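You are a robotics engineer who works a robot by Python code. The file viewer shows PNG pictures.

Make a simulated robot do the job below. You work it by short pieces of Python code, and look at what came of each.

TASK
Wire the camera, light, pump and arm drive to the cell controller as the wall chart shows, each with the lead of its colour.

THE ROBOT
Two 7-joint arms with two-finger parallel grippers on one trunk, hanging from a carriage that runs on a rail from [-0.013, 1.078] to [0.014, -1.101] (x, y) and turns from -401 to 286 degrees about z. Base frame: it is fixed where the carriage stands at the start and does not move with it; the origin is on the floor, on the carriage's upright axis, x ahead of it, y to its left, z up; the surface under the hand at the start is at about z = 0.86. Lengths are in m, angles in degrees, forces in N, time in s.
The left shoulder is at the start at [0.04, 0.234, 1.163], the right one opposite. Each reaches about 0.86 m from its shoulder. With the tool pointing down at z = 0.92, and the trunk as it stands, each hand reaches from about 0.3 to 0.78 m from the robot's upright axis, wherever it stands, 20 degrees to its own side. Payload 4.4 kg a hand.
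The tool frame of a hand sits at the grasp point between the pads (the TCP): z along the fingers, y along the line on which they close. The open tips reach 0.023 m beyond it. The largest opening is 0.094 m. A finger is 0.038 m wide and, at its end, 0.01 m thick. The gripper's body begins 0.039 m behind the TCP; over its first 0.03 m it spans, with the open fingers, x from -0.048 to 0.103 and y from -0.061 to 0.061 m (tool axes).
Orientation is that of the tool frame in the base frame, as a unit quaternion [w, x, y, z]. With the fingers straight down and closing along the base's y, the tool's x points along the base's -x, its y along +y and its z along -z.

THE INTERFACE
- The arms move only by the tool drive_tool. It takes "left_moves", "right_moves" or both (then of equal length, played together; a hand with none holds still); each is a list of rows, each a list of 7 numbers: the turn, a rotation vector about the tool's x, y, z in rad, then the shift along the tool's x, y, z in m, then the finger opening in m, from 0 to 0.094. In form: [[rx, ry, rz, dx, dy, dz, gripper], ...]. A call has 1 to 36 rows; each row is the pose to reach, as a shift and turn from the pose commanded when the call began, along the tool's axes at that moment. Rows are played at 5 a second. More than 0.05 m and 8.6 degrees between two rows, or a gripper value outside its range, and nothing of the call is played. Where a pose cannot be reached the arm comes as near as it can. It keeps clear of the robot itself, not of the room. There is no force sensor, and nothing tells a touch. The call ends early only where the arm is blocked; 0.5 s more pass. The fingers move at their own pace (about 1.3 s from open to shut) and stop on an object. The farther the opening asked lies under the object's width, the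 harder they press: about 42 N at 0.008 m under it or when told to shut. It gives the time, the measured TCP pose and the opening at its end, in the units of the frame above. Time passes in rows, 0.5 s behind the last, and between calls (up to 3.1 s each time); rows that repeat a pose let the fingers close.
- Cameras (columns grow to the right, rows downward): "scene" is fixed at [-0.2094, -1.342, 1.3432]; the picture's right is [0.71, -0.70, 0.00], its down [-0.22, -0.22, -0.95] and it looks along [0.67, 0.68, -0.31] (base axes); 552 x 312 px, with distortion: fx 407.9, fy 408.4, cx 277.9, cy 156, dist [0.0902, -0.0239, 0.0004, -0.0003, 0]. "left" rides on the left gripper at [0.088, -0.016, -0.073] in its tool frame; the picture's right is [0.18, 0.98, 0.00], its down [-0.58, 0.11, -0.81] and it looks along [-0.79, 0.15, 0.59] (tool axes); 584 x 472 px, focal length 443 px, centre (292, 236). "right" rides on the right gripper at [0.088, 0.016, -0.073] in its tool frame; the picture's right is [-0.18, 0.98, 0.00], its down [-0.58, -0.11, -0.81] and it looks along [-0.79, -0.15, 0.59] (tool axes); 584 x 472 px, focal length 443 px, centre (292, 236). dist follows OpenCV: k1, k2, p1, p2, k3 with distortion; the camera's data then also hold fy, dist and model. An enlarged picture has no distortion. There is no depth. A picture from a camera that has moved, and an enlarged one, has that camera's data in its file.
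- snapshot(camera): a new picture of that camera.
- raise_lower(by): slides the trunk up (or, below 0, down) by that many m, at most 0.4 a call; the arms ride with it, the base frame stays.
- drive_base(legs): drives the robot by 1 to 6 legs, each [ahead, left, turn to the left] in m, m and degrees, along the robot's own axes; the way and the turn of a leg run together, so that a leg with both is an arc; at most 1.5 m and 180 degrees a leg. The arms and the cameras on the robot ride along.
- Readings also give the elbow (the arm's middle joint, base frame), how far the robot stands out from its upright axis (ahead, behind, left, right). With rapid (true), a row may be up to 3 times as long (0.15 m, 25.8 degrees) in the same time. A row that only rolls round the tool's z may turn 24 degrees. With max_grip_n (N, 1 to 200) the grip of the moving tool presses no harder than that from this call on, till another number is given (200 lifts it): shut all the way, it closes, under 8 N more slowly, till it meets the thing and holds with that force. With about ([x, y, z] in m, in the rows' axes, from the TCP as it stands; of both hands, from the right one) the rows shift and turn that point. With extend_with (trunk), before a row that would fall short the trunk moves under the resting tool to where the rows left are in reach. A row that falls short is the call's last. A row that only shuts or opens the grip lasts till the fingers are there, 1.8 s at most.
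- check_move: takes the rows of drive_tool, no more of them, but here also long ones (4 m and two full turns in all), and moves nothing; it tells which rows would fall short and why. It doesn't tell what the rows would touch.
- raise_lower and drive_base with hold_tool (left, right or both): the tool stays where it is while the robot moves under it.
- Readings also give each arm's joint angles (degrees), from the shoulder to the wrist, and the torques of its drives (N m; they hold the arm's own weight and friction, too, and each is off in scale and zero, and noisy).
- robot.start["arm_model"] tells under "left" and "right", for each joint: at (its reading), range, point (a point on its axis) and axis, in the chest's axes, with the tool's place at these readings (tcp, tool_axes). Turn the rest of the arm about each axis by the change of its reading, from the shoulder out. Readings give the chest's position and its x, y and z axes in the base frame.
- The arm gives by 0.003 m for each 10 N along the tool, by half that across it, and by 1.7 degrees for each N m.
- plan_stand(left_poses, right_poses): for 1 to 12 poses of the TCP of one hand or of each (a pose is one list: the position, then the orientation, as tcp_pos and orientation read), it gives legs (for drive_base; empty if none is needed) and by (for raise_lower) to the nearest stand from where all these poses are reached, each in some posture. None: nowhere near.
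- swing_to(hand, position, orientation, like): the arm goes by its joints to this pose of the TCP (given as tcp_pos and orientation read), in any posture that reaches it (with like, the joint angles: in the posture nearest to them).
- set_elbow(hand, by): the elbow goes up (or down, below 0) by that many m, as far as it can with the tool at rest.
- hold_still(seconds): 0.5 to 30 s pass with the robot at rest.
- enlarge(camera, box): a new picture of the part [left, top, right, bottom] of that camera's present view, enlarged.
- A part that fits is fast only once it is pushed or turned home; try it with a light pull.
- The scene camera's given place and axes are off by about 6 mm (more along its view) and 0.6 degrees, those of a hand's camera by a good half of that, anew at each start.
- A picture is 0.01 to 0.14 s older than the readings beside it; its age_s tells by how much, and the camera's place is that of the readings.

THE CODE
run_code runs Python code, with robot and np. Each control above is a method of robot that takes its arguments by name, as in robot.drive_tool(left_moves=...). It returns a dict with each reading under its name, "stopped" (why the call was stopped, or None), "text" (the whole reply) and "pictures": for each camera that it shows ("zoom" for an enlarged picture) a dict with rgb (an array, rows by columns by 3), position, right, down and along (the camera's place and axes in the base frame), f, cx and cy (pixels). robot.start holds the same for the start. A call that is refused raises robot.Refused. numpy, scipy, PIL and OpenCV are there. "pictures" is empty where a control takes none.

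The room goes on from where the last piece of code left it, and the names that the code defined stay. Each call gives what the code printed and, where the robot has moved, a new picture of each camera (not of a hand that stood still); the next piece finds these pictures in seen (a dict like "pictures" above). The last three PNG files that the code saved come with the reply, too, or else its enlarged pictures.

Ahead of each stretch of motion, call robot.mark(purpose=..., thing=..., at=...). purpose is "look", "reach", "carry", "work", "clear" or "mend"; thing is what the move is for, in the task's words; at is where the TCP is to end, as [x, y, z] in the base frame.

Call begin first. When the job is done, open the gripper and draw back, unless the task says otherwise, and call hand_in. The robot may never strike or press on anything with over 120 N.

Request:
begin()

```text
The code runs in /workdir/runs/start0.
t: 0.0
left_tcp_pos: [0.5422, -0.0369, 1.1928]
left_orientation: [0.0, 0.0, 1.0, 0.0]
left_opening: 0.0941
left_joint angles: [101.5, 5.5, -74.8, 72.6, -83.5, 108.8, -110.3]
left_joint torques: [23.39, 2.13, 7.29, -0.82, 0.05, 0.15, -0.3]
left_elbow: [0.4083, 0.2406, 1.2461]
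right_tcp_pos: [0.3272, -0.4172, 1.2292]
right_orientation: [0.0, 0.001, 1.0, 0.0]
right_opening: 0.0939
right_joint angles: [11.8, 122.2, 7.2, 119.3, 127.2, -90.8, 28.3]
right_joint torques: [5.58, 10.45, 8.05, -4.66, 0.06, 0.0, -0.04]
right_elbow: [0.0287, -0.5489, 1.3699]
trunk travel left (down, up): [-0.3, 0.47]
robot x, y, heading: [0.0, 0.0045, -0.1]
stands out: [0.592, 0.094, 0.316, 0.633]
chest position: [0.0002, -0.0008, 1.1634]
chest axes: [[1.0, 0.0, 0.0], [0.0, 1.0, 0.0], [0.0, 0.0, 1.0]]
at 0 s; pictures: scene, right, left
```

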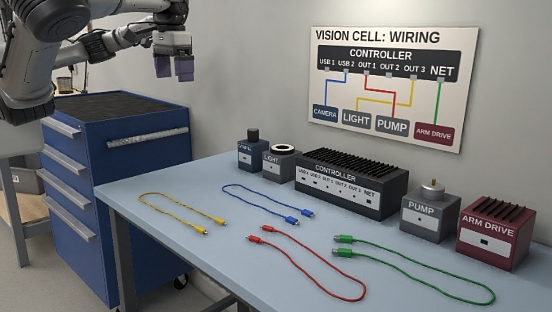

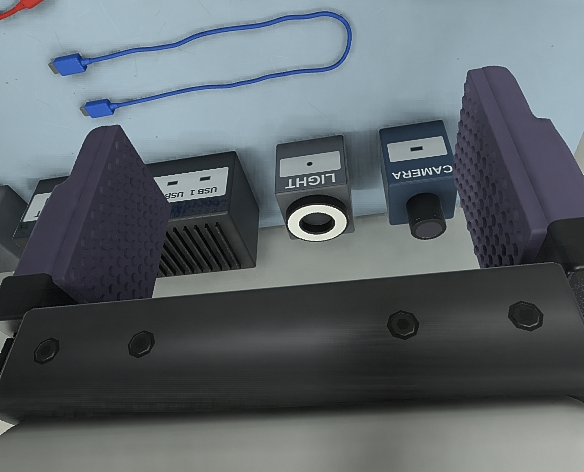

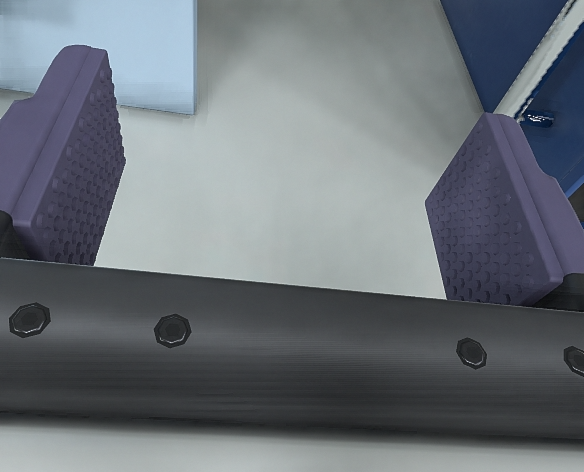

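```python
import numpy as np, cv2, json
from PIL import Image
print(robot.start.keys())
print(robot.start['text'])
print(robot.start['arm_model'])
for k,p in robot.start['pictures'].items():
    print(k,{a:b for a,b in p.items() if a!='rgb'})
z=robot.enlarge(camera='scene',box=[300,15,490,165])
print({a:b for a,b in z['pictures']['zoom'].items() if a!='rgb'})
z=robot.enlarge(camera='scene',box=[225,120,415,230])
z=robot.enlarge(camera='scene',box=[390,165,550,280])
```

```text
dict_keys(['stopped', 'text', 't', 'left_tcp_pos', 'left_orientation', 'left_opening', 'left_joint angles', 'left_joint torques', 'left_elbow', 'right_tcp_pos', 'right_orientation', 'right_opening', 'right_joint angles', 'right_joint torques', 'right_elbow', 'trunk travel left (down, up)', 'robot x, y, heading', 'stands out', 'chest position', 'chest axes', 'pictures', 'arm_model'])
t: 0.0
left_tcp_pos: [0.5422, -0.0369, 1.1928]
left_orientation: [0.0, 0.0, 1.0, 0.0]
left_opening: 0.0941
left_joint angles: [101.5, 5.5, -74.8, 72.6, -83.5, 108.8, -110.3]
left_joint torques: [23.39, 2.13, 7.29, -0.82, 0.05, 0.15, -0.3]
left_elbow: [0.4083, 0.2406, 1.2461]
right_tcp_pos: [0.3272, -0.4172, 1.2292]
right_orientation: [0.0, 0.001, 1.0, 0.0]
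right_opening: 0.0939
right_joint angles: [11.8, 122.2, 7.2, 119.3, 127.2, -90.8, 28.3]
right_joint torques: [5.58, 10.45, 8.05, -4.66, 0.06, 0.0, -0.04]
right_elbow: [0.0287, -0.5489, 1.3699]
trunk travel left (down, up): [-0.3, 0.47]
robot x, y, heading: [0.0, 0.0045, -0.1]
stands out: [0.592, 0.094, 0.316, 0.633]
chest position: [0.0002, -0.0008, 1.1634]
chest axes: [[1.0, 0.0, 0.0], [0.0, 1.0, 0.0], [0.0, 0.0, 1.0]]
{'left': {'at': [101.48, 5.54, -74.75, 72.65, -83.52, 108.84, -110.26], 'range': [[-66.0, 170.0], [-23.0, 147.0], [-147.0, 147.0], [2.0, 144.0], [-164.0, 164.0], [-115.0, 115.0], [-172.0, 172.0]], 'point': [[0.04, 0.1614, 0.0], [0.04, 0.2343, 0.0], [0.1496, 0.2452, 0.0223], [0.4065, 0.2405, 0.0829], [0.4694, 0.1598, 0.1198], [0.542, -0.0367, 0.1913], [0.542, -0.0367, 0.1363]], 'axis': [[0.0, -1.0, 0.0], [-0.1991, 0.0, 0.98], [-0.9754, -0.0965, -0.1982], [0.217, -0.2618, -0.9404], [-0.3281, 0.8878, -0.3228], [0.938, 0.3466, -0.0001], [0.0001, -0.0001, 1.0]], 'slides': [False, False, False, False, False, False, False], 'tcp': [0.542, -0.0367, 0.0293], 'tool_axes': [[-1.0, -0.0004, 0.0001], [-0.0004, 1.0, 0.0001], [-0.0001, 0.0001, -1.0]]}, 'right': {'at': [11.82, 122.2, 7.24, 119.27, 127.24, -90.75, 28.25], 'range': [[-66.0, 170.0], [-23.0, 147.0], [-147.0, 147.0], [2.0, 144.0], [-164.0, 164.0], [-115.0, 115.0], [-172.0, 172.0]], 'point': [[0.04, -0.1614, 0.0], [0.04, -0.2344, 0.0], [0.0277, -0.3294, 0.0586], [0.0288, -0.5492, 0.205], [0.1322, -0.522, 0.2253], [0.3272, -0.4175, 0.2282], [0.3272, -0.4175, 0.1732]], 'axis': [[0.0, -1.0, 0.0], [-0.9788, 0.0, -0.2048], [-0.1091, -0.8462, 0.5216], [-0.2953, 0.5286, 0.7959], [0.8813, 0.4723, 0.0133], [0.4723, -0.8814, 0.0003], [0.0004, -0.0002, -1.0]], 'slides': [False, False, False, False, False, False, False],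 'tcp': [0.3273, -0.4175, 0.0662], 'tool_axes': [[-1.0, 0.0012, -0.0004], [0.0012, 1.0, -0.0002], [0.0004, -0.0002, -1.0]]}}
scene {'position': array([-0.2094, -1.342 ,  1.3432]), 'right': array([ 0.7135, -0.7006,  0.    ]), 'down': array([-0.2185, -0.2225, -0.9501]), 'along': array([ 0.6657,  0.6779, -0.3118]), 'f': 407.9, 'cx': 277.9, 'cy': 156.0, 'fy': 408.4, 'dist': array([ 0.0902, -0.0239,  0.0004, -0.0003,  0.    ]), 'model': 'radial', 'age_s': 0.052}
right {'position': array([ 0.239 , -0.4002,  1.3008]), 'right': array([0.1851, 0.9827, 0.001 ]), 'down': array([ 0.5803, -0.1101,  0.8069]), 'along': array([ 0.7932, -0.1489, -0.5906]), 'f': 442.8, 'cx': 292.0, 'cy': 236.0, 'age_s': 0.029}
left {'position': array([ 0.4532, -0.052 ,  1.2646]), 'right': array([-1.862e-01,  9.825e-01,  5.000e-04]), 'down': array([0.5819, 0.1098, 0.8057]), 'along': array([ 0.7916,  0.1503, -0.5922]), 'f': 442.8, 'cx': 292.0, 'cy': 236.0, 'age_s': 0.021}
{'position': array([-0.2094, -1.342 ,  1.3432]), 'right': array([ 0.7135, -0.7006,  0.    ]), 'down': array([-0.2185, -0.2225, -0.9501]), 'along': array([ 0.6657,  0.6779, -0.3118]), 'f': 864.4, 'cx': 32.6, 'cy': 295.4, 'age_s': 0.052}
at 0 s; pictures: 002_zoom.png, 003_zoom.png, 004_zoom.png
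```

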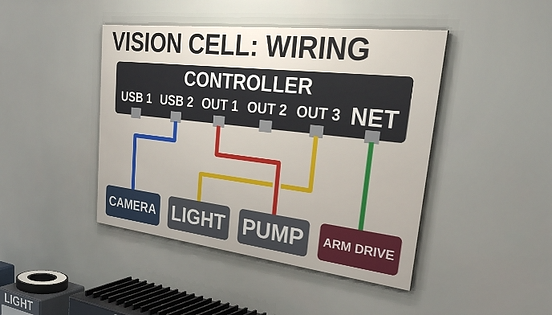

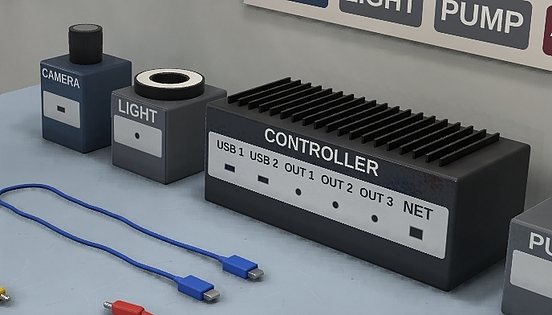

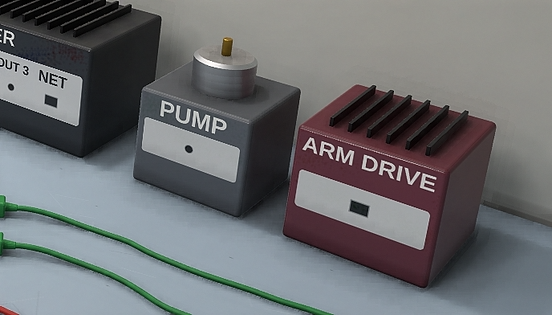

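```python
Z={}
Z['a']=robot.enlarge(camera='scene',box=[240,195,332,247])['pictures']['zoom']
Z['b']=robot.enlarge(camera='scene',box=[300,220,392,272])['pictures']['zoom']
Z['c']=robot.enlarge(camera='scene',box=[165,195,257,247])['pictures']['zoom']
```

```text
at 0 s; pictures: 005_zoom.png, 006_zoom.png, 007_zoom.png
```

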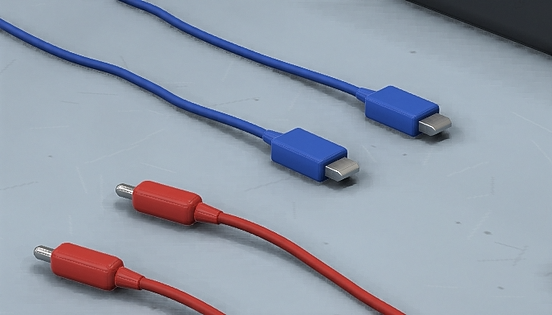

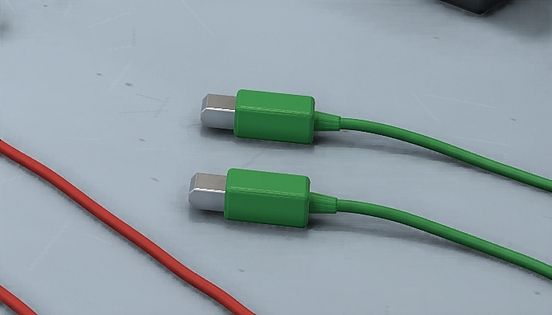

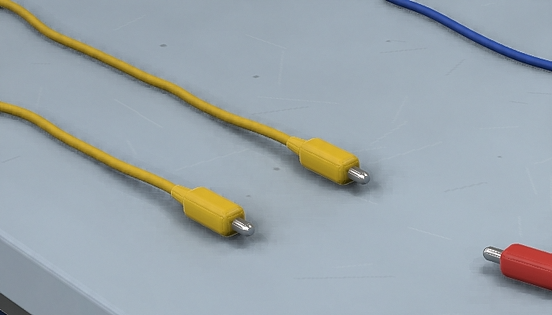

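```python
Z['d']=robot.enlarge(camera='right',box=[30,35,150,132])['pictures']['zoom']
Z['e']=robot.enlarge(camera='right',box=[140,130,360,290])['pictures']['zoom']
Z['f']=robot.enlarge(camera='right',box=[360,100,480,197])['pictures']['zoom']
```

```text
at 0 s; pictures: 008_zoom.png, 009_zoom.png, 010_zoom.png
```

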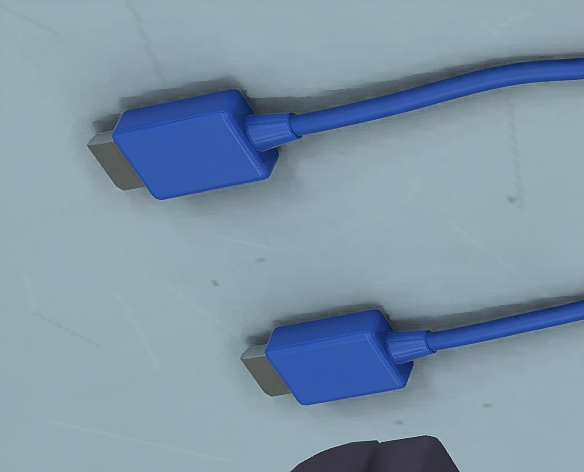

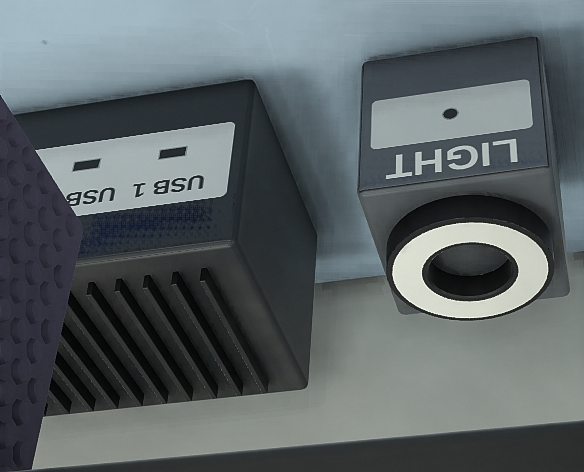

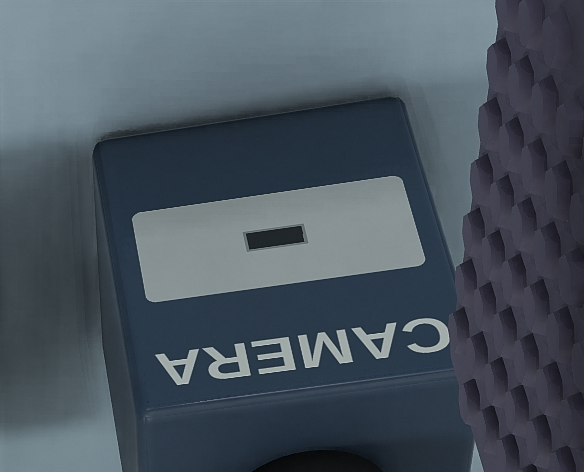

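```python
def ray(p,u,v):
    if 'dist' in p:
        K=np.array([[p['f'],0,p['cx']],[0,p.get('fy',p['f']),p['cy']],[0,0,1]])
        x,y=cv2.undistortPoints(np.array([[[u,v]]],float),K,np.array(p['dist']))[0,0]
    else:
        x=(u-p['cx'])/p['f'];y=(v-p['cy'])/p['f']
    d=p['right']*x+p['down']*y+p['along']
    return np.array(p['position']),d/np.linalg.norm(d)
def onz(p,u,v,z):
    o,d=ray(p,u,v);return o+d*(z-o[2])/d[2]
def onx(p,u,v,x):
    o,d=ray(p,u,v);return o+d*(x-o[0])/d[0]
def tri(*obs):
    A=np.zeros((3,3));b=np.zeros(3);rs=[]
    for p,u,v in obs:
        o,d=ray(p,u,v);M=np.eye(3)-np.outer(d,d);A+=M;b+=M@o;rs.append((o,M))
    X=np.linalg.solve(A,b)
    return X,[round(float(np.linalg.norm(M@(X-o))),4) for o,M in rs]
def proj(p,X):
    d=np.array(X)-p['position'];z=d@p['along']
    return np.array([p['cx']+p['f']*(d@p['right'])/z,p['cy']+p['f']*(d@p['down'])/z])
np.set_printoptions(precision=4,suppress=True,linewidth=150)
Z['s1']=robot.enlarge(camera='scene',box=[225,120,415,230])['pictures']['zoom']
Z['s2']=robot.enlarge(camera='scene',box=[390,165,550,280])['pictures']['zoom']
S=robot.start['pictures']['scene']
print('cam sock',tri((Z['s1'],61,109),(Z['f'],275,237)))
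print('light sock',tri((Z['s1'],137,136),(Z['e'],450,113)))
print('usb1',tri((Z['s1'],230,168),(Z['e'],173,153)))
print('usb2',tri((Z['s1'],263,179),(Z['e'],87,164)))
print('ctrl bottom left',tri((Z['s1'],205,200),(Z['e'],252,80)))
print('ctrl top left',tri((Z['s1'],207,103),(Z['e'],236,243)))
print('light top right',tri((Z['s1'],167,108),(Z['e'],360,192)))
print('light bot right',tri((Z['s1'],167,184),(Z['e'],363,62)))
print('cam top right',tri((Z['s1'],83,73),(Z['f'],143,412)))
print('cam bot right',tri((Z['s1'],83,152),(Z['f'],97,141)))
print('blue near neck',tri((Z['a'],264,136),(Z['d'],296,125)))
print('blue far neck',tri((Z['a'],357,93),(Z['d'],432,342)))
print('blue near tip',tri((Z['a'],350,171),(Z['d'],104,166)))
print('blue far tip',tri((Z['a'],442,126),(Z['d'],255,376)))
```

```text
cam sock (array([ 0.6314, -0.3213,  0.9017]), [0.0024, 0.0024])
light sock (array([ 0.6321, -0.4519,  0.9012]), [0.002, 0.002])
usb1 (array([ 0.6337, -0.5896,  0.9011]), [0.002, 0.002])
usb2 (array([ 0.6334, -0.6343,  0.9014]), [0.0023, 0.0023])
ctrl bottom left (array([ 0.6355, -0.5535,  0.8543]), [0.0016, 0.0016])
ctrl top left (array([ 0.6365, -0.5531,  0.962 ]), [0.0025, 0.0025])
light top right (array([ 0.6349, -0.4952,  0.9427]), [0.0031, 0.0031])
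light bot right (array([ 0.6349, -0.4956,  0.8551]), [0.0028, 0.0028])
cam top right (array([ 0.6328, -0.3603,  0.9536]), [0.0032, 0.0032])
cam bot right (array([ 0.6312, -0.3598,  0.8577]), [0.0025, 0.0025])
blue near neck (array([ 0.4727, -0.6683,  0.8601]), [0.0016, 0.0016])
blue far neck (array([ 0.5329, -0.6676,  0.8599]), [0.0016, 0.0016])
blue near tip (array([ 0.4742, -0.7172,  0.8605]), [0.002, 0.002])
blue far tip (array([ 0.5343, -0.7164,  0.8601]), [0.0018, 0.0018])
at 0 s; pictures: 011_zoom.png, 012_zoom.png
```

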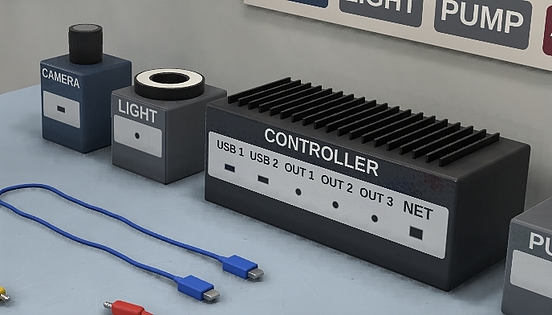

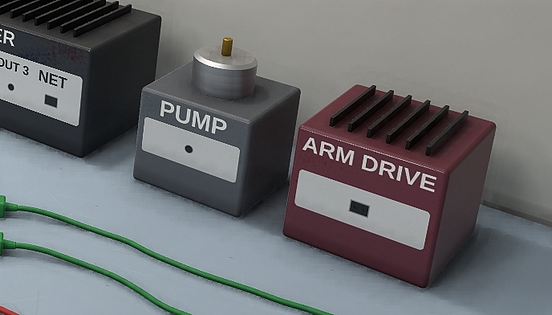

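```python
for n,(u,v) in dict(cam=(61,109),light=(137,136),usb1=(230,168),usb2=(263,179),o1=(298,191),o2=(335,204),o3=(374,218),net=(416,233)).items():
    print(n,onx(Z['s1'],u,v,0.634),onz(Z['s1'],u,v,0.903))
for n,(u,v) in dict(net=(51,101),pump=(188,149),arm=(359,209)).items():
    print(n,onx(Z['s2'],u,v,0.634),onz(Z['s2'],u,v,0.903))
zz=0.862
for n,k,a,b in [('blue near','a',(264,136),(350,171)),('blue far','a',(357,93),(442,126)),('red far','a',(222,217),(118,189)),('red near','a',(143,283),(36,252)),('green far','b',(341,122),(205,109)),('green near','b',(337,204),(192,190)),('yel near','c',(172,190),(252,231)),('yel far','c',(289,141),(367,180))]:
    A=onz(Z[k],*a,zz);B=onz(Z[k],*b,zz);print(n,A,B,np.linalg.norm(A-B),np.degrees(np.arctan2(*(B-A)[1::-1])))
def topview(p,z,x0=0.15,x1=0.8,y0=-1.3,y1=-0.1,s=900):
    ys=np.linspace(y1,y0,int((y1-y0)*s));xs=np.linspace(x1,x0,int((x1-x0)*s))
    Y,X=np.meshgrid(ys,xs)
    D=np.stack([X,Y,np.full_like(X,z)],-1)-p['position']
    w=D@p['along'];x=D@p['right']/w;y=D@p['down']/w
    if 'dist' in p:
        r2=x*x+y*y;k=1+p['dist'][0]*r2+p['dist'][1]*r2*r2;x=x*k;y=y*k
    im=cv2.remap(p['rgb'],(p['cx']+p['f']*x).astype('f4'),(p['cy']+p['f']*y).astype('f4'),cv2.INTER_CUBIC)
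    for y in np.arange(np.ceil(y0*10)/10,y1,0.1):
        u=int((y1-y)*s);cv2.line(im,(u,0),(u,8),(255,255,0));cv2.putText(im,'%.1f'%y,(u-12,20),0,0.4,(255,255,0))
    for x in np.arange(np.ceil(x0*10)/10,x1,0.1):
        v=int((x1-x)*s);cv2.line(im,(0,v),(8,v),(255,255,0));cv2.putText(im,'%.1f'%x,(10,v+4),0,0.4,(255,255,0))
    return im
Image.fromarray(topview(S,0.86)).save('top.png')
```

```text
cam [ 0.634  -0.321   0.9028] [ 0.6337 -0.3214  0.903 ]
light [ 0.634  -0.4519  0.9024] [ 0.6328 -0.4532  0.903 ]
usb1 [ 0.634 -0.591  0.903] [ 0.634 -0.591  0.903]
usb2 [ 0.634  -0.6356  0.9036] [ 0.6351 -0.6347  0.903 ]
o1 [ 0.634  -0.6806  0.9038] [ 0.6356 -0.6793  0.903 ]
o2 [ 0.634  -0.7256  0.9038] [ 0.6355 -0.7246  0.903 ]
o3 [ 0.634  -0.7706  0.9034] [ 0.6348 -0.7701  0.903 ]
net [ 0.634  -0.8164  0.9031] [ 0.6342 -0.8163  0.903 ]
net [ 0.634  -0.8165  0.9034] [ 0.6348 -0.816   0.903 ]
pump [ 0.634  -0.9535  0.9033] [ 0.6346 -0.9532  0.903 ]
arm [ 0.634  -1.094   0.9032] [ 0.6343 -1.0939  0.903 ]
blue near [ 0.4725 -0.6702  0.862 ] [ 0.4752 -0.7182  0.862 ] 0.04807659703557547 -86.7034206235045
blue far [ 0.5324 -0.6695  0.862 ] [ 0.5346 -0.7178  0.862 ] 0.0482697108725362 -87.35938624680726
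red far [ 0.4092 -0.709   0.862 ] [ 0.3952 -0.6619  0.862 ] 0.04917238257663879 106.54383839578402
red near [ 0.3511 -0.725   0.862 ] [ 0.3372 -0.678   0.862 ] 0.04900852404981443 106.42598005029505
green far [ 0.5115 -0.8684  0.862 ] [ 0.482  -0.8255  0.862 ] 0.052021813437324725 124.45238972973347
green near [ 0.4617 -0.9018  0.862 ] [ 0.4317 -0.859   0.862 ] 0.052227866496065804 125.0053473302471
yel near [ 0.2791 -0.5482  0.862 ] [ 0.2825 -0.5996  0.862 ] 0.05154537177324306 -86.20941690641565
yel far [ 0.3396 -0.5458  0.862 ] [ 0.3416 -0.5973  0.862 ] 0.05163194067048183 -87.7682123314465
at 0 s; pictures: top.png
```

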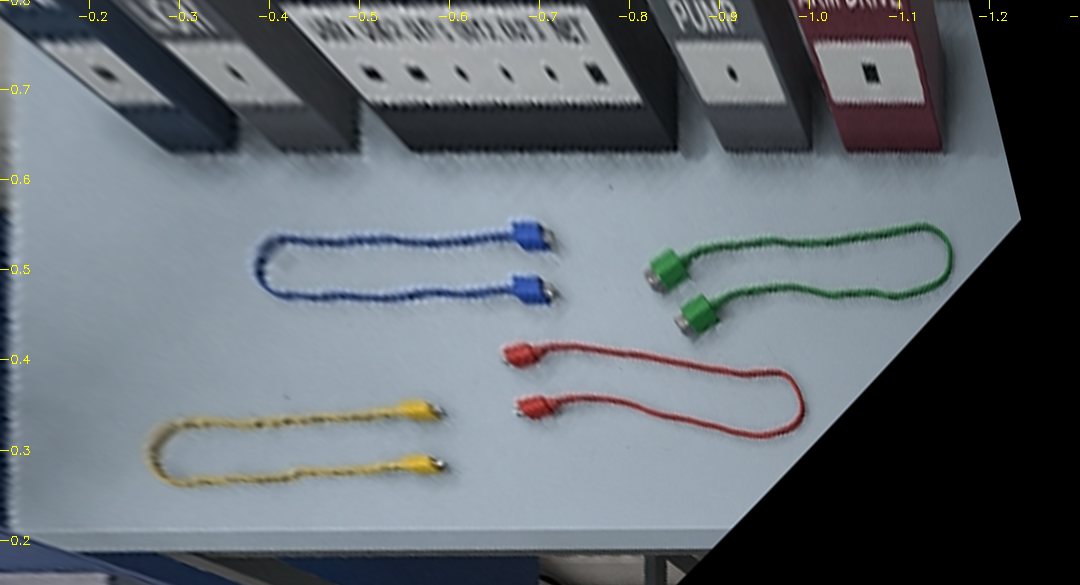

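```python
Z['g']=robot.enlarge(camera='scene',box=[115,5,255,95])['pictures']['zoom']
Z['h']=robot.enlarge(camera='scene',box=[0,0,276,156])['pictures']['zoom']
print(proj(S,[0.5422,-0.0369,1.1928]),proj(S,[0.3272,-0.4172,1.2292]))
print(proj(Z['g'],[0.3272,-0.4172,1.2292]),proj(Z['g'],[0.5422,-0.0369,1.1928]))
```

```text
[170.2006  67.207 ] [171.8726  70.1128]
[224.7199 223.1153] [218.8177 212.8577]
at 0 s; pictures: 013_zoom.png, 014_zoom.png
```

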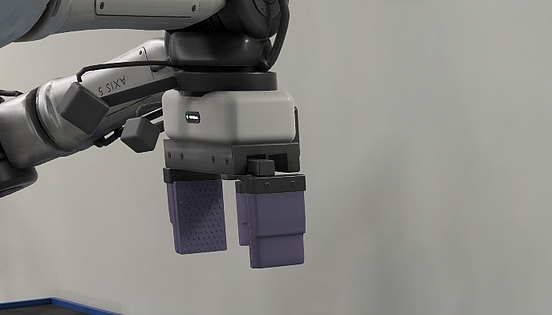

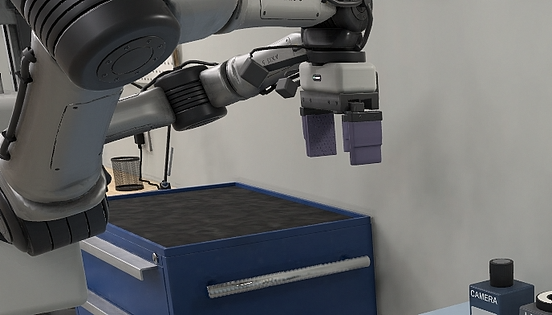

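```python
from scipy.spatial.transform import Rotation as Rot
def q2R(q): return Rot.from_quat([q[1],q[2],q[3],q[0]]).as_matrix()
def R2q(R):
    x,y,z,w=Rot.from_matrix(R).as_quat();return [w,x,y,z]
Z['g2']=robot.enlarge(camera='scene',box=[125,0,217,92])['pictures']['zoom']
Z['g3']=robot.enlarge(camera='scene',box=[128,30,220,82])['pictures']['zoom']
p=Z['g3'];print(p['rgb'].shape,p['f'])
im=cv2.resize(p['rgb'],None,fx=2,fy=2,interpolation=cv2.INTER_CUBIC)
im=np.clip(255*(im/255.)**0.6,0,255).astype('u1')
T=np.array(robot.start['right_tcp_pos']);R=q2R(robot.start['right_orientation'])
def box(im,p,T,R,x,y,z,col,s=2):
    import itertools
    P={i:proj(p,T+R@np.array([x[i[0]],y[i[1]],z[i[2]]]))*s for i in itertools.product((0,1),repeat=3)}
    for a in P:
        for b in P:
            if sum(abs(np.array(a)-b))==1 and a<b: cv2.line(im,tuple(np.round(P[a]).astype(int).tolist()),tuple(np.round(P[b]).astype(int).tolist()),col,1)
im0=im.copy()
box(im,p,T,R,(-.019,.019),(-.057,-.047),(-.03,.023),(255,255,0))
box(im,p,T,R,(-.019,.019),(.057,.047),(-.03,.023),(255,255,0))
box(im,p,T,R,(-.048,.048),(-.05,.05),(-.039,-.069),(255,0,0))
Image.fromarray(np.vstack([im0,im])).save('g.png')
```

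```text
(315, 552, 3) 2478.7
at 0 s; pictures: g.png
```

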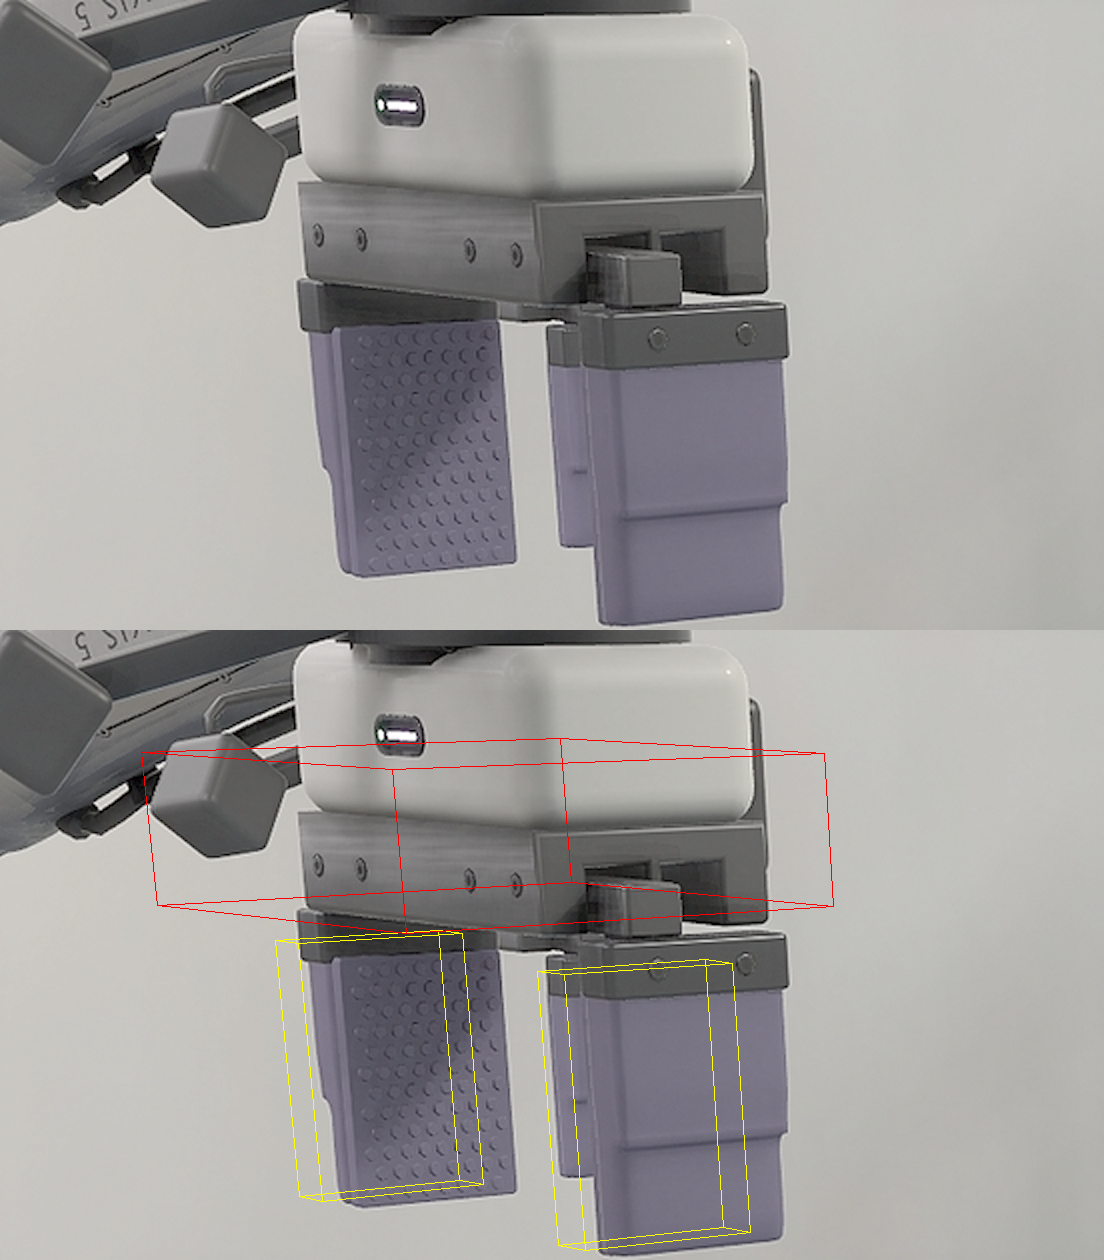

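```python
from scipy.optimize import least_squares
AM=robot.start['arm_model']
def fk(h,q,full=False):
    m=AM[h];R=np.eye(3);t=np.zeros(3);pts=[]
    for i in range(7):
        p=np.array(m['point'][i]);a=np.array(m['axis'][i]);a=a/np.linalg.norm(a)
        pts.append(R@p+t)
        Ri=Rot.from_rotvec(a*np.radians(q[i]-m['at'][i])).as_matrix()
        t=R@(p-Ri@p)+t;R=R@Ri
    P=R@np.array(m['tcp'])+t;Rt=R@np.array(m['tool_axes']).T
    return (P,Rt,pts) if full else (P,Rt)
def toolR(yaw,tilt,roll=0):
    R0=np.diag([-1.,1,-1])
    return Rot.from_euler('z',yaw,degrees=True).as_matrix()@Rot.from_euler('x',roll,degrees=True).as_matrix()@Rot.from_euler('y',-tilt,degrees=True).as_matrix()@R0
print(toolR(0,10))
def ik(h,P,R,chest,q0,w=0.002):
    rg=np.array(AM[h]['range']);mid=rg.mean(1);half=(rg[:,1]-rg[:,0])/2
    def f(q):
        p,r=fk(h,q)
        return np.r_[(p+chest-P)*10,Rot.from_matrix(r@R.T).as_rotvec()*2,w*((q-mid)/half)**3*5,w*(q-q0)/100]
    s=least_squares(f,np.clip(q0,rg[:,0]+.1,rg[:,1]-.1),bounds=(rg[:,0],rg[:,1]))
    p,r,pts=fk(h,s.x,True)
    return s.x,np.linalg.norm(p+chest-P),np.min(np.minimum(s.x-rg[:,0],rg[:,1]-s.x)),pts[3]+chest
seqL=[('bf',(0.533,-0.685,0.88),-87),('cam',(0.61,-0.321,0.92),0),('bn',(0.473,-0.685,0.88),-87),('usb2',(0.61,-0.635,0.92),0),('yf',(0.34,-0.56,0.88),-87),('light',(0.61,-0.452,0.92),0),('yn',(0.28,-0.56,0.88),-87),('o3',(0.61,-0.77,0.92),0)]
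seqR=[('gf',(0.50,-0.855,0.88),125),('arm',(0.61,-1.094,0.92),0),('gn',(0.452,-0.888,0.88),125),('net',(0.61,-0.816,0.92),0),('rf',(0.405,-0.695,0.88),106),('pump',(0.61,-0.953,0.92),0),('rn',(0.347,-0.71,0.88),106),('o1',(0.61,-0.68,0.92),0)]
for yc,zc in [(-0.7,1.163),(-0.7,1.26)]:
    print(yc,zc)
    for h,seq in (('left',seqL),('right',seqR)):
        q=np.array(AM[h]['at'])
        for n,P,yaw in seq:
            q,e,mg,el=ik(h,np.array(P),toolR(yaw,10),np.array([0.009,yc,zc]),q)
            print(h,n,np.round(q),round(e,4),round(mg),np.round(el,2))
```

```text
[[-0.9848  0.      0.1736]
 [ 0.      1.      0.    ]
 [-0.1736  0.     -0.9848]]
-0.7 1.163
left bf [ 108.    8. -137.  101.  -90.   34. -172.] 0.016 0 [ 0.41 -0.43  1.26]
left cam [  85.   54.  -96.   85.  -98.   71. -147.] 0.0 25 [ 0.29 -0.18  1.14]
left bn [ 107.   11. -133.  108.  -90.   38. -172.] 0.0072 0 [ 0.41 -0.42  1.25]
left usb2 [  89.   20. -102.   83.  -99.   73. -114.] 0.0 42 [ 0.41 -0.37  1.15]
left yf [  90.   44. -116.  136. -111.   62. -171.] 0.0 1 [ 0.34 -0.22  1.15]
left light [  86.   43.  -98.   90. -101.   73. -130.] 0.0 42 [ 0.34 -0.23  1.14]
left yn [  87.   44. -118.  144. -117.   65. -162.] 0.0071 0 [ 0.34 -0.23  1.14]
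left o3 [  87.    1. -100.   67.  -98.   76. -112.] 0.0 24 [ 0.42 -0.49  1.14]
right gf [-66. 147.  38. 110. 111. -39. -69.] 0.0358 0 [ 0.36 -1.12  1.27]
right arm [-66. 137.  33.  84. 111. -46.  27.] 0.0 0 [ 0.32 -1.18  1.26]
right gn [-66. 147.  35. 114. 107. -39. -65.] 0.0054 0 [ 0.36 -1.12  1.27]
right net [-66. 147.  47. 104.  92. -42.  66.] 0.0742 0 [ 0.36 -1.12  1.28]
right rf [-66. 147.  48. 129.  89. -32. -17.] 0.1125 0 [ 0.36 -1.12  1.28]
right pump [-66. 147.  38.  93. 103. -44.  49.] 0.0113 0 [ 0.36 -1.12  1.27]
right rn [-66. 147.  47. 136.  82. -33.  -8.] 0.0996 0 [ 0.36 -1.12  1.28]
right o1 [-66. 147.  53. 110.  88. -37.  76.] 0.1565 0 [ 0.36 -1.12  1.28]
-0.7 1.26
left bf [ 100.    1. -147.   92.  -91.   23. -172.] 0.013 0 [ 0.42 -0.48  1.3 ]
left cam [  75.   51.  -96.   79. -102.   62. -148.] 0.0 24 [ 0.3  -0.2   1.19]
left bn [ 101.    1. -146.   99.  -90.   23. -172.] 0.0041 0 [ 0.42 -0.47  1.31]
left usb2 [  79.   18. -102.   77. -107.   68. -116.] 0.0 41 [ 0.41 -0.38  1.18]
left yf [  83.   39. -126.  127. -124.   53. -168.] 0.0 4 [ 0.35 -0.25  1.2 ]
left light [  76.   40.  -98.   84. -107.   66. -131.] 0.0 41 [ 0.35 -0.25  1.18]
left yn [  75.   42. -123.  136. -134.   61. -161.] 0.0 8 [ 0.33 -0.23  1.17]
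left o3 [  76.   -1. -100.   59. -107.   71. -114.] 0.0 22 [ 0.41 -0.51  1.17]
right gf [-66. 147.  28. 113. 105. -24. -67.] 0.0982 0 [ 0.35 -1.13  1.37]
right arm [-66. 147.  13.  87. 125. -22.  23.] 0.0345 0 [ 0.35 -1.13  1.36]
right gn [-66. 147.  24. 117. 100. -23. -63.] 0.0707 0 [ 0.35 -1.13  1.36]
right net [-66. 147.  37. 107.  85. -29.  72.] 0.1266 0 [ 0.36 -1.12  1.37]
right rf [-66. 147.  37. 129.  80. -23. -14.] 0.1719 0 [ 0.36 -1.12  1.37]
right pump [-66. 147.  27.  99.  95. -27.  57.] 0.0665 0 [ 0.35 -1.13  1.37]
right rn [-66. 147.  35. 135.  71. -23.  -5.] 0.1598 0 [ 0.36 -1.12  1.37]
right o1 [-66. 147.  44. 112.  81. -28.  80.] 0.2058 0 [ 0.36 -1.12  1.37]
at 0 s; pictures: none, as the robot has not moved
```

```python
def ikb(h,P,R,stand,q0,zc=1.163,w=0.002):
    yc,hd=stand;Rb=Rot.from_euler('z',hd,degrees=True).as_matrix();c=np.array([-0.0124*yc,yc,zc])
    q,e,mg,el=ik(h,Rb.T@(np.array(P)-c),Rb.T@R,np.zeros(3),q0,w)
    pr=fk(h,q,True);pl=fk('left',AM['left']['at'],True)
    def dens(pts):return np.vstack([np.linspace(a,b,12) for a,b in zip(pts[:-1],pts[1:])])
    A=dens([pr[2][3],pr[2][5],pr[0]]);B=dens([pl[2][3],pl[2][5],pl[0]+[0,0,-0.023]])
    d=np.min(np.linalg.norm(A[:,None]-B[None],axis=2))
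    return q,e,mg,Rb@el+c,d
for st,seq in [((-0.1,0),seqL[:4]),((0.0,0),seqL[:4]),((-0.48,0),seqR),((-0.55,15),seqR),((-0.22,0),seqL[4:]),((-0.3,15),seqL[4:])]:
    print(st)
    q=np.array([60,60,-70,90,90,-80,28.])
    for n,P,yaw in seq:
        q,e,mg,el,d=ikb('right',np.array(P),toolR(yaw,10),st,q)
        print(' ',n,np.round(q),round(e,4),round(mg),np.round(el,2),round(d,2))
```

```text
(-0.1, 0)
  bf [ 69.  66. -80.  73.  74. -80.  96.] 0.0 35 [ 0.21 -0.66  1.1 ] 0.54
  cam [ 81.  39. -90.  88.  76. -78.  51.] 0.0 37 [ 0.35 -0.55  1.12] 0.21
  bn [ 64.  75. -77.  87.  74. -79. 101.] 0.0 36 [ 0.15 -0.69  1.11] 0.54
  usb2 [ 74.  59. -77.  65.  82. -76.   6.] 0.0 39 [ 0.26 -0.64  1.11] 0.51
(0.0, 0)
  bf [ 68.  63. -75.  51.  76. -78.  76.] 0.0 37 [ 0.23 -0.55  1.1 ] 0.6
  cam [ 79.  49. -86.  86.  77. -77.  39.] 0.0 38 [ 0.31 -0.49  1.11] 0.3
  bn [ 63.  74. -74.  68.  77. -76.  82.] 0.0 39 [ 0.16 -0.59  1.11] 0.63
  usb2 [ 74.  54. -71.  40.  82. -77. -16.] 0.0 38 [ 0.28 -0.52  1.1 ] 0.55
(-0.48, 0)
  gf [ 71.  63. -84.  97.  90. -80. -92.] 0.0 35 [ 0.24 -1.03  1.1 ] 0.39
  arm [ 73.  57. -74.  50.  83. -76.  -9.] 0.0 39 [ 0.27 -1.01  1.11] 0.56
  gn [ 66.  71. -81. 104.  90. -79. -94.] 0.0 36 [ 0.18 -1.06  1.11] 0.42
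  net [ 78.  51. -85.  87.  77. -77.  37.] 0.0 38 [ 0.3  -0.98  1.11] 0.31
  rf [ 70.  57. -88. 124.  79. -76. -39.] 0.0 20 [ 0.26 -1.01  1.08] 0.28
  pump [ 75.  58. -80.  76.  80. -76.  17.] 0.0 39 [ 0.26 -1.02  1.11] 0.45
  rn [ 65.  63. -86. 134.  75. -76. -35.] 0.0 10 [ 0.23 -1.03  1.08] 0.32
  o1 [ 82.  37. -91.  89.  75. -78.  53.] 0.0 37 [ 0.36 -0.92  1.12] 0.19
(-0.55, 15)
  gf [ 55.  79. -71. 113.  88. -76. -79.] 0.0 31 [ 0.28 -1.09  1.11] 0.45
  arm [ 50.  84. -60.  78.  87. -71.   8.] 0.0 44 [ 0.26 -1.11  1.13] 0.66
  gn [ 34.  88. -55. 119.  89. -71. -81.] 0.0 25 [ 0.24 -1.12  1.14] 0.49
  net [ 71.  67. -80. 103.  74. -79.  52.] 0.0 36 [ 0.35 -1.05  1.11] 0.38
  rf [ 63.  66. -84. 134.  73. -75. -23.] 0.0 10 [ 0.35 -1.04  1.08] 0.33
  pump [ 62.  79. -70.  96.  79. -74.  32.] 0.0 41 [ 0.29 -1.09  1.13] 0.52
  rn [ 54.  70. -80. 144.  67. -77. -17.] 0.0004 0 [ 0.32 -1.06  1.07] 0.37
  o1 [ 80.  51. -90. 102.  73. -80.  68.] 0.0 35 [ 0.42 -0.96  1.12] 0.25
(-0.22, 0)
  yf [ 58.  73. -79. 135.  64. -91. 150.] 0.0 9 [ 0.16 -0.8   1.09] 0.37
  light [ 81.  40. -90.  89.  76. -78.  50.] 0.0 37 [ 0.34 -0.67  1.12] 0.22
  yn [ 40.  78. -66. 144.  60. -93. 153.] 0.0017 0 [ 0.12 -0.81  1.09] 0.4
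  o3 [ 73.  59. -75.  63.  81. -76.   3.] 0.0 39 [ 0.26 -0.76  1.11] 0.52
(-0.3, 15)
  yf [ 27.  76. -52. 144.  63. -96. 166.] 0.0087 0 [ 0.26 -0.84  1.07] 0.41
  light [ 79.  54. -88. 102.  73. -80.  65.] 0.0 35 [ 0.41 -0.73  1.12] 0.28
  yn [ 19.  76. -49. 144.  65. -97. 167.] 0.0424 0 [ 0.25 -0.85  1.06] 0.42
  o3 [ 51.  82. -58.  88.  81. -73.  21.] 0.0 42 [ 0.27 -0.85  1.12] 0.58
at 0 s; pictures: none, as the robot has not moved
```

```python
ZT=0.855
q0=np.array(robot.start['right_joint angles'])
Ppre=np.array([0.533,-0.672,0.985]);Rpre=toolR(-87.3,10)
q1,e,mg,el,d=ikb('right',Ppre,Rpre,(0,0),np.array([68,63,-75,51,76,-78,76.]))
print(q1,e,mg,el)
for s in np.linspace(0,1,11):
    p,r,pts=fk('right',q0+(q1-q0)*s,True);print(round(s,1),p+[0,0,1.163],r[:,2],pts[3]+[0,0,1.163])
P0=np.array(robot.start['right_tcp_pos']);R0=q2R(robot.start['right_orientation'])
row=list(Rot.from_matrix(R0.T@Rpre).as_rotvec())+list(R0.T@(Ppre-P0))+[0.05]
print(robot.check_move(right_moves=[[float(x) for x in row]])['text'])
```

```text
[ 85.3082  67.145  -85.7378  59.1637  78.6379 -87.1729  79.5835] 8.215001203543304e-07 27.827100508930556 [ 0.2138 -0.5674  1.151 ]
0.0 [ 0.3271 -0.4177  1.2288] [-0.0013 -0.0013 -1.    ] [ 0.0289 -0.5492  1.368 ]
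0.1 [ 0.3399 -0.4754  1.2201] [ 0.0817  0.0606 -0.9948] [ 0.0147 -0.5695  1.3313]
0.2 [ 0.3508 -0.5292  1.1989] [ 0.1435  0.1061 -0.984 ] [ 0.0096 -0.5858  1.2927]
0.3 [ 0.3626 -0.5751  1.1671] [ 0.1816  0.1375 -0.9737] [ 0.0138 -0.598   1.2546]
0.4 [ 0.3776 -0.6108  1.128 ] [ 0.1962  0.1559 -0.9681] [ 0.0269 -0.6058  1.2191]
0.5 [ 0.3968 -0.6356  1.0861] [ 0.1894  0.1599 -0.9688] [ 0.0479 -0.6093  1.1883]
0.6 [ 0.42   -0.6509  1.0462] [ 0.1649  0.1463 -0.9754] [ 0.0755 -0.6085  1.1639]
0.7 [ 0.4464 -0.6588  1.0125] [ 0.1279  0.11   -0.9857] [ 0.1079 -0.6037  1.1474]
0.8 [ 0.4749 -0.6629  0.989 ] [ 0.0849  0.0461 -0.9953] [ 0.1431 -0.595   1.1395]
0.9 [ 0.5042 -0.6664  0.9789] [ 0.043  -0.0485 -0.9979] [ 0.1791 -0.5828  1.1408]
1.0 [ 0.533 -0.672  0.985] [ 0.0082 -0.1735 -0.9848] [ 0.2138 -0.5674  1.151 ]
every row is in reach
at 0 s; pictures: scene
```

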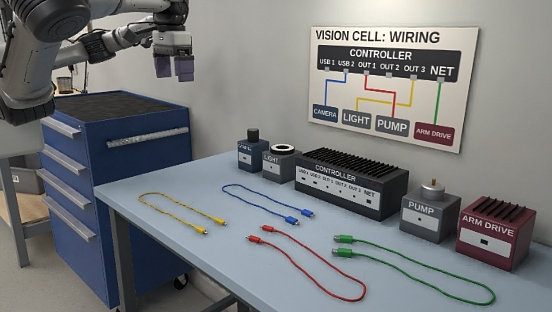

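```python
import pickle
def zoom(cam,u,v,s=6):
    W,H=(552,312) if cam=='scene' else (584,472)
    w,h=W/s,H/s
    l=int(round(min(max(u-w/2,0),W-w-1)));t=int(round(min(max(v-h/2,0),H-h-1)))
    return robot.enlarge(camera=cam,box=[l,t,int(l+np.ceil(w)),int(t+np.ceil(h))])['pictures']['zoom']
SOCK={'cam':[0.634,-0.321,0.902],'light':[0.634,-0.452,0.902],'usb1':[0.634,-0.591,0.902],'usb2':[0.634,-0.636,0.902],'o1':[0.634,-0.681,0.902],'o2':[0.634,-0.726,0.902],'o3':[0.634,-0.771,0.902],'net':[0.634,-0.816,0.902],'pump':[0.634,-0.9535,0.902],'arm':[0.634,-1.094,0.902]}
SOCK={k:np.array(v) for k,v in SOCK.items()}
def crop(p,X,r=60,s=3):
    u,v=proj(p,X);u0=int(u)-r;v0=int(v)-r
    im=cv2.copyMakeBorder(p['rgb'],400,400,400,400,cv2.BORDER_CONSTANT)[v0+400:v0+400+2*r,u0+400:u0+400+2*r]
    return cv2.resize(im,None,fx=s,fy=s,interpolation=cv2.INTER_CUBIC),(u0,v0)
def blob(p,X,r=45):
    # centroid of the dark hole nearest to the projection of X
    u,v=proj(p,X);g=cv2.GaussianBlur(p['rgb'].astype('f4').mean(2),(0,0),0.8)
    H,W=g.shape
    a,b=max(int(v)-r,0),max(int(u)-r,0);sub=g[a:int(v)+r,b:int(u)+r]
    hi=np.percentile(sub,80);lo=sub.min();m=(sub<lo+0.3*(hi-lo)).astype('u1')
    n,lab,st,ce=cv2.connectedComponentsWithStats(m)
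    best=None
    for i in range(1,n):
        x,y,w,h,A=st[i]
        if A<20 or x==0 or y==0 or x+w==sub.shape[1] or y+h==sub.shape[0]:continue
        hull=cv2.contourArea(cv2.convexHull(np.argwhere(lab==i)[:,::-1].astype('i4')))
        if A<0.85*hull:continue
        d=np.hypot(ce[i][0]+b-u,ce[i][1]+a-v)
        if best is None or d<best[0]:best=(d,ce[i]+[b,a],A)
    return None if best is None else best[1]+0.5
SS={};ims=[]
for k,X in SOCK.items():
    u,v=proj(S,X);SS[k]=zoom('scene',u,v);c=blob(SS[k],X,30)
    im,o=crop(SS[k],X,35,3)
    if c is not None: cv2.drawMarker(im,tuple(((c-o)*3).astype(int).tolist()),(255,0,0),0,10)
    ims.append(im);SS[k]['uv']=c;print(k,c,proj(SS[k],X),onx(SS[k],*c,0.634))
R0p=robot.start['pictures']['right']
V0={}
for k in ['cam','light','usb1','usb2']:
    X=SOCK[k];u,v=proj(R0p,X);V0[k]=zoom('right',u,v);c=blob(V0[k],X,90);V0[k]['uv']=c;print(k,c,onx(V0[k],*c,0.634))
V0['bf']=zoom('right',98,108);V0['bn']=zoom('right',70,65);V0['fl']=zoom('right',120,160);V0['fr']=zoom('right',480,100)
Image.fromarray(np.vstack([np.hstack(ims[:5]),np.hstack(ims[5:])])).save('socks.png')
Image.fromarray(np.hstack([V0['fl']['rgb'],V0['fr']['rgb']])).save('fing.png')
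```

```text
cam [272.5863 157.6655] [272.7808 158.6418] [ 0.634  -0.3209  0.9026]
light [276.2143 153.3286] [276.1278 154.609 ] [ 0.634  -0.4521  0.9028]
usb1 [278.4204 154.9129] [279.0564 156.8929] [ 0.634  -0.5906  0.903 ]
usb2 [276.6802 155.1171] [276.9074 157.2582] [ 0.634  -0.6359  0.9031]
o1 [278.6238 157.2143] [278.4891 159.2668] [ 0.634  -0.6811  0.9031]
o2 [278.819  154.3103] [278.3707 156.5054] [ 0.634  -0.7262  0.9032]
o3 [277.7748 152.9885] [276.9325 155.3201] [ 0.634  -0.7714  0.9033]
net [281.5809 153.7308] [280.4691 156.3443] [ 0.634  -0.8165  0.9034]
pump [287.5162 158.5757] [285.5699 161.5719] [ 0.634  -0.9542  0.9036]
arm [307.9482 162.094 ] [306.9574 166.4185] [ 0.634  -1.0941  0.9038]
cam [295.34   214.2411] [ 0.634  -0.3196  0.896 ]
light [289.9688 214.8214] [ 0.634  -0.4515  0.897 ]
usb1 [298.484  219.1968] [ 0.634 -0.59   0.898]
usb2 [295.6433 222.6286] [ 0.634  -0.635   0.8983]
at 0 s; pictures: socks.png, fing.png
```

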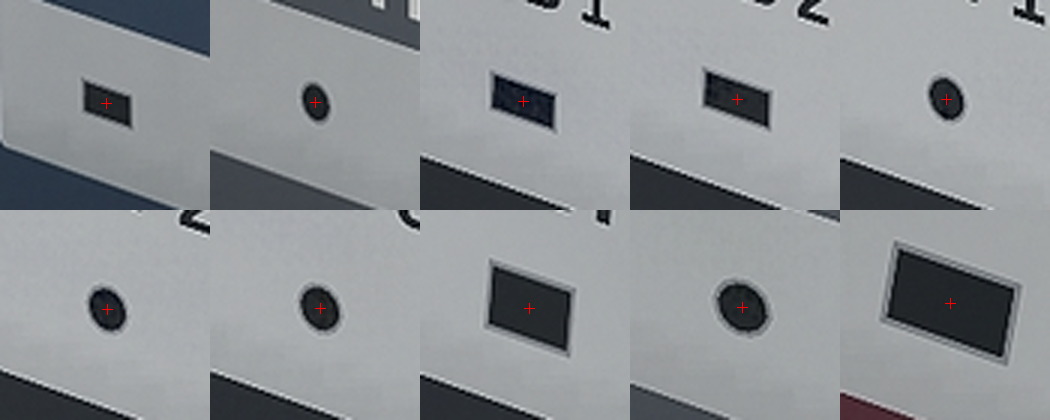

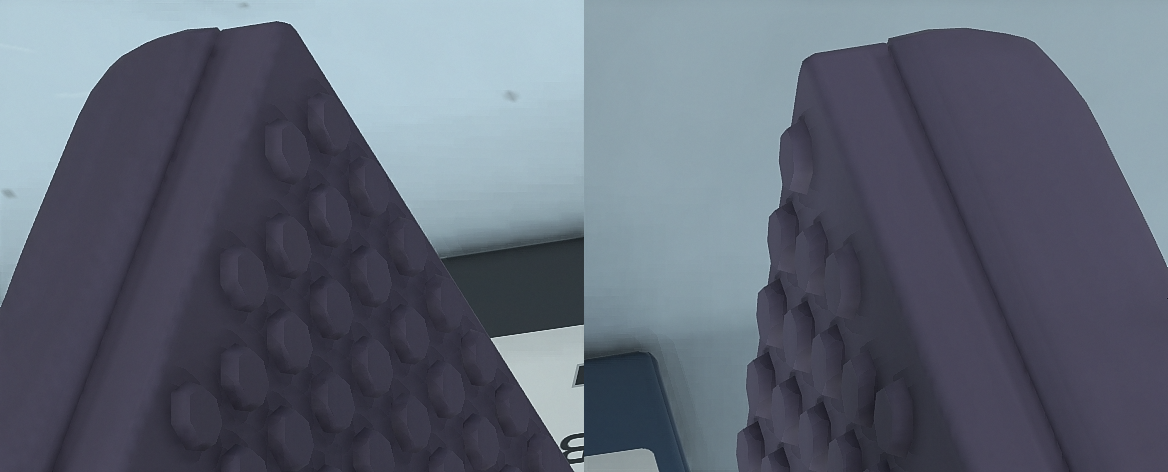

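```python
LOG=[]
def upd(r,show=True):
    global cur,P,R,OP
    cur=r;P=np.array(r['right_tcp_pos']);R=q2R(r['right_orientation']);OP=r['right_opening'];LOG.append({k:v for k,v in r.items() if k!='pictures'})
    if show:
        print('t',r['t'],'stop',r['stopped'],'P',P,'ypr',ypr(R),'open',OP)
        print('   q',r['right_joint angles'],'tau',r['right_joint torques'],'chest',r['chest position'])
    return r
def ypr(R):
    e=Rot.from_matrix(R@np.diag([-1.,1,-1])).as_euler('ZXY',degrees=True);return np.array([e[0],-e[2],e[1]])
fl=lambda a:[float(x) for x in a]
V0_pose=(np.array(robot.start['right_tcp_pos']),q2R(robot.start['right_orientation']))
robot.mark(purpose='reach',thing='blue lead, first plug',at=[0.533,-0.68,0.88])
r=upd(robot.swing_to(hand='right',position=fl(Ppre),orientation=fl(R2q(Rpre)),like=[75,65,-80,57,77,-83,78]))
print(r['text'])
```

```text
t 3.2 stop None P [ 0.5318 -0.6721  0.9849] ypr [-87.1618  10.0566  -0.0871] open 0.0939
   q [80.1, 66.9, -77.1, 59.2, 75.0, -89.4, 78.9] tau [15.83, 2.37, 8.91, -0.21, -0.19, 0.1, -0.1] chest [0.0002, -0.0009, 1.1637]
t: 3.2
left_tcp_pos: [0.5422, -0.0369, 1.1929]
left_orientation: [0.0, 0.0, 1.0, 0.0]
left_opening: 0.0941
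left_joint angles: [101.7, 5.6, -75.1, 72.7, -83.2, 108.6, -110.3]
left_joint torques: [23.72, 1.75, 6.48, -1.55, 0.17, 0.06, -0.12]
left_elbow: [0.406, 0.2409, 1.2486]
right_tcp_pos: [0.5318, -0.6721, 0.9849]
right_orientation: [0.063, 0.687, 0.722, -0.061]
right_opening: 0.0939
right_joint angles: [80.1, 66.9, -77.1, 59.2, 75.0, -89.4, 78.9]
right_joint torques: [15.83, 2.37, 8.91, -0.21, -0.19, 0.1, -0.1]
right_elbow: [0.2138, -0.5668, 1.1402]
trunk travel left (down, up): [-0.3, 0.47]
robot x, y, heading: [0.0, 0.0045, -0.1]
stands out: [0.594, 0.094, 0.316, 0.712]
chest position: [0.0002, -0.0009, 1.1637]
chest axes: [[1.0, 0.0, -0.0001], [0.0, 1.0, 0.0], [0.0001, 0.0, 1.0]]
at 3 s; pictures: scene, right
```

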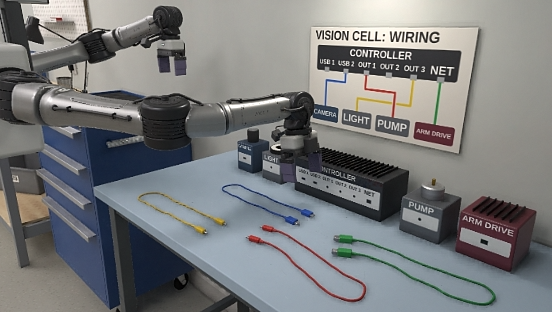

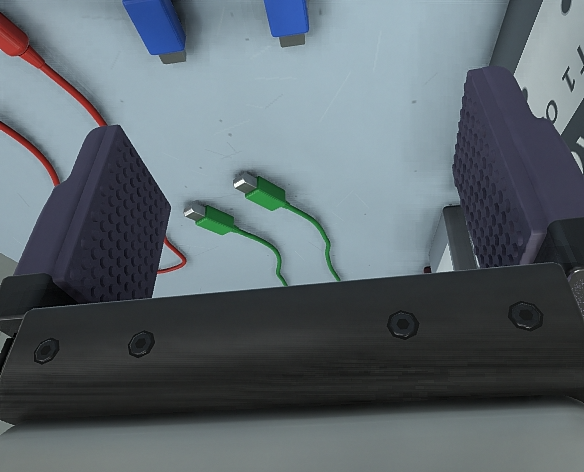

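```python
def show(ps,name='v.png',gam=0.7,s=1,grid=False):
    ims=[np.clip(255*(p['rgb']/255.)**gam,0,255).astype('u1') for p in ps]
    ims=[cv2.resize(i,None,fx=s,fy=s,interpolation=cv2.INTER_CUBIC) for i in ims]
    H=max(i.shape[0] for i in ims)
    ims=[cv2.copyMakeBorder(i,0,H-i.shape[0],0,0,cv2.BORDER_CONSTANT) for i in ims]
    Image.fromarray(np.hstack(ims)).save(name)
V1={};V1_pose=(P.copy(),R.copy())
V1['s']=zoom('scene',298,150);V1['s2']=zoom('scene',298,165)
V1['bf']=zoom('right',290,35);V1['bn']=zoom('right',165,40)
V1['gf']=zoom('right',262,190);V1['gn']=zoom('right',210,217);V1['r']=zoom('right',30,45)
show([V1['s']],'a.png',0.55,2);show([V1['bn'],V1['bf']],'b.png');show([V1['gn'],V1['gf']],'c.png')
print(proj(V1['s'],P))
```

```text
[293.3257 261.1731]
at 3 s; pictures: a.png, b.png, c.png
```

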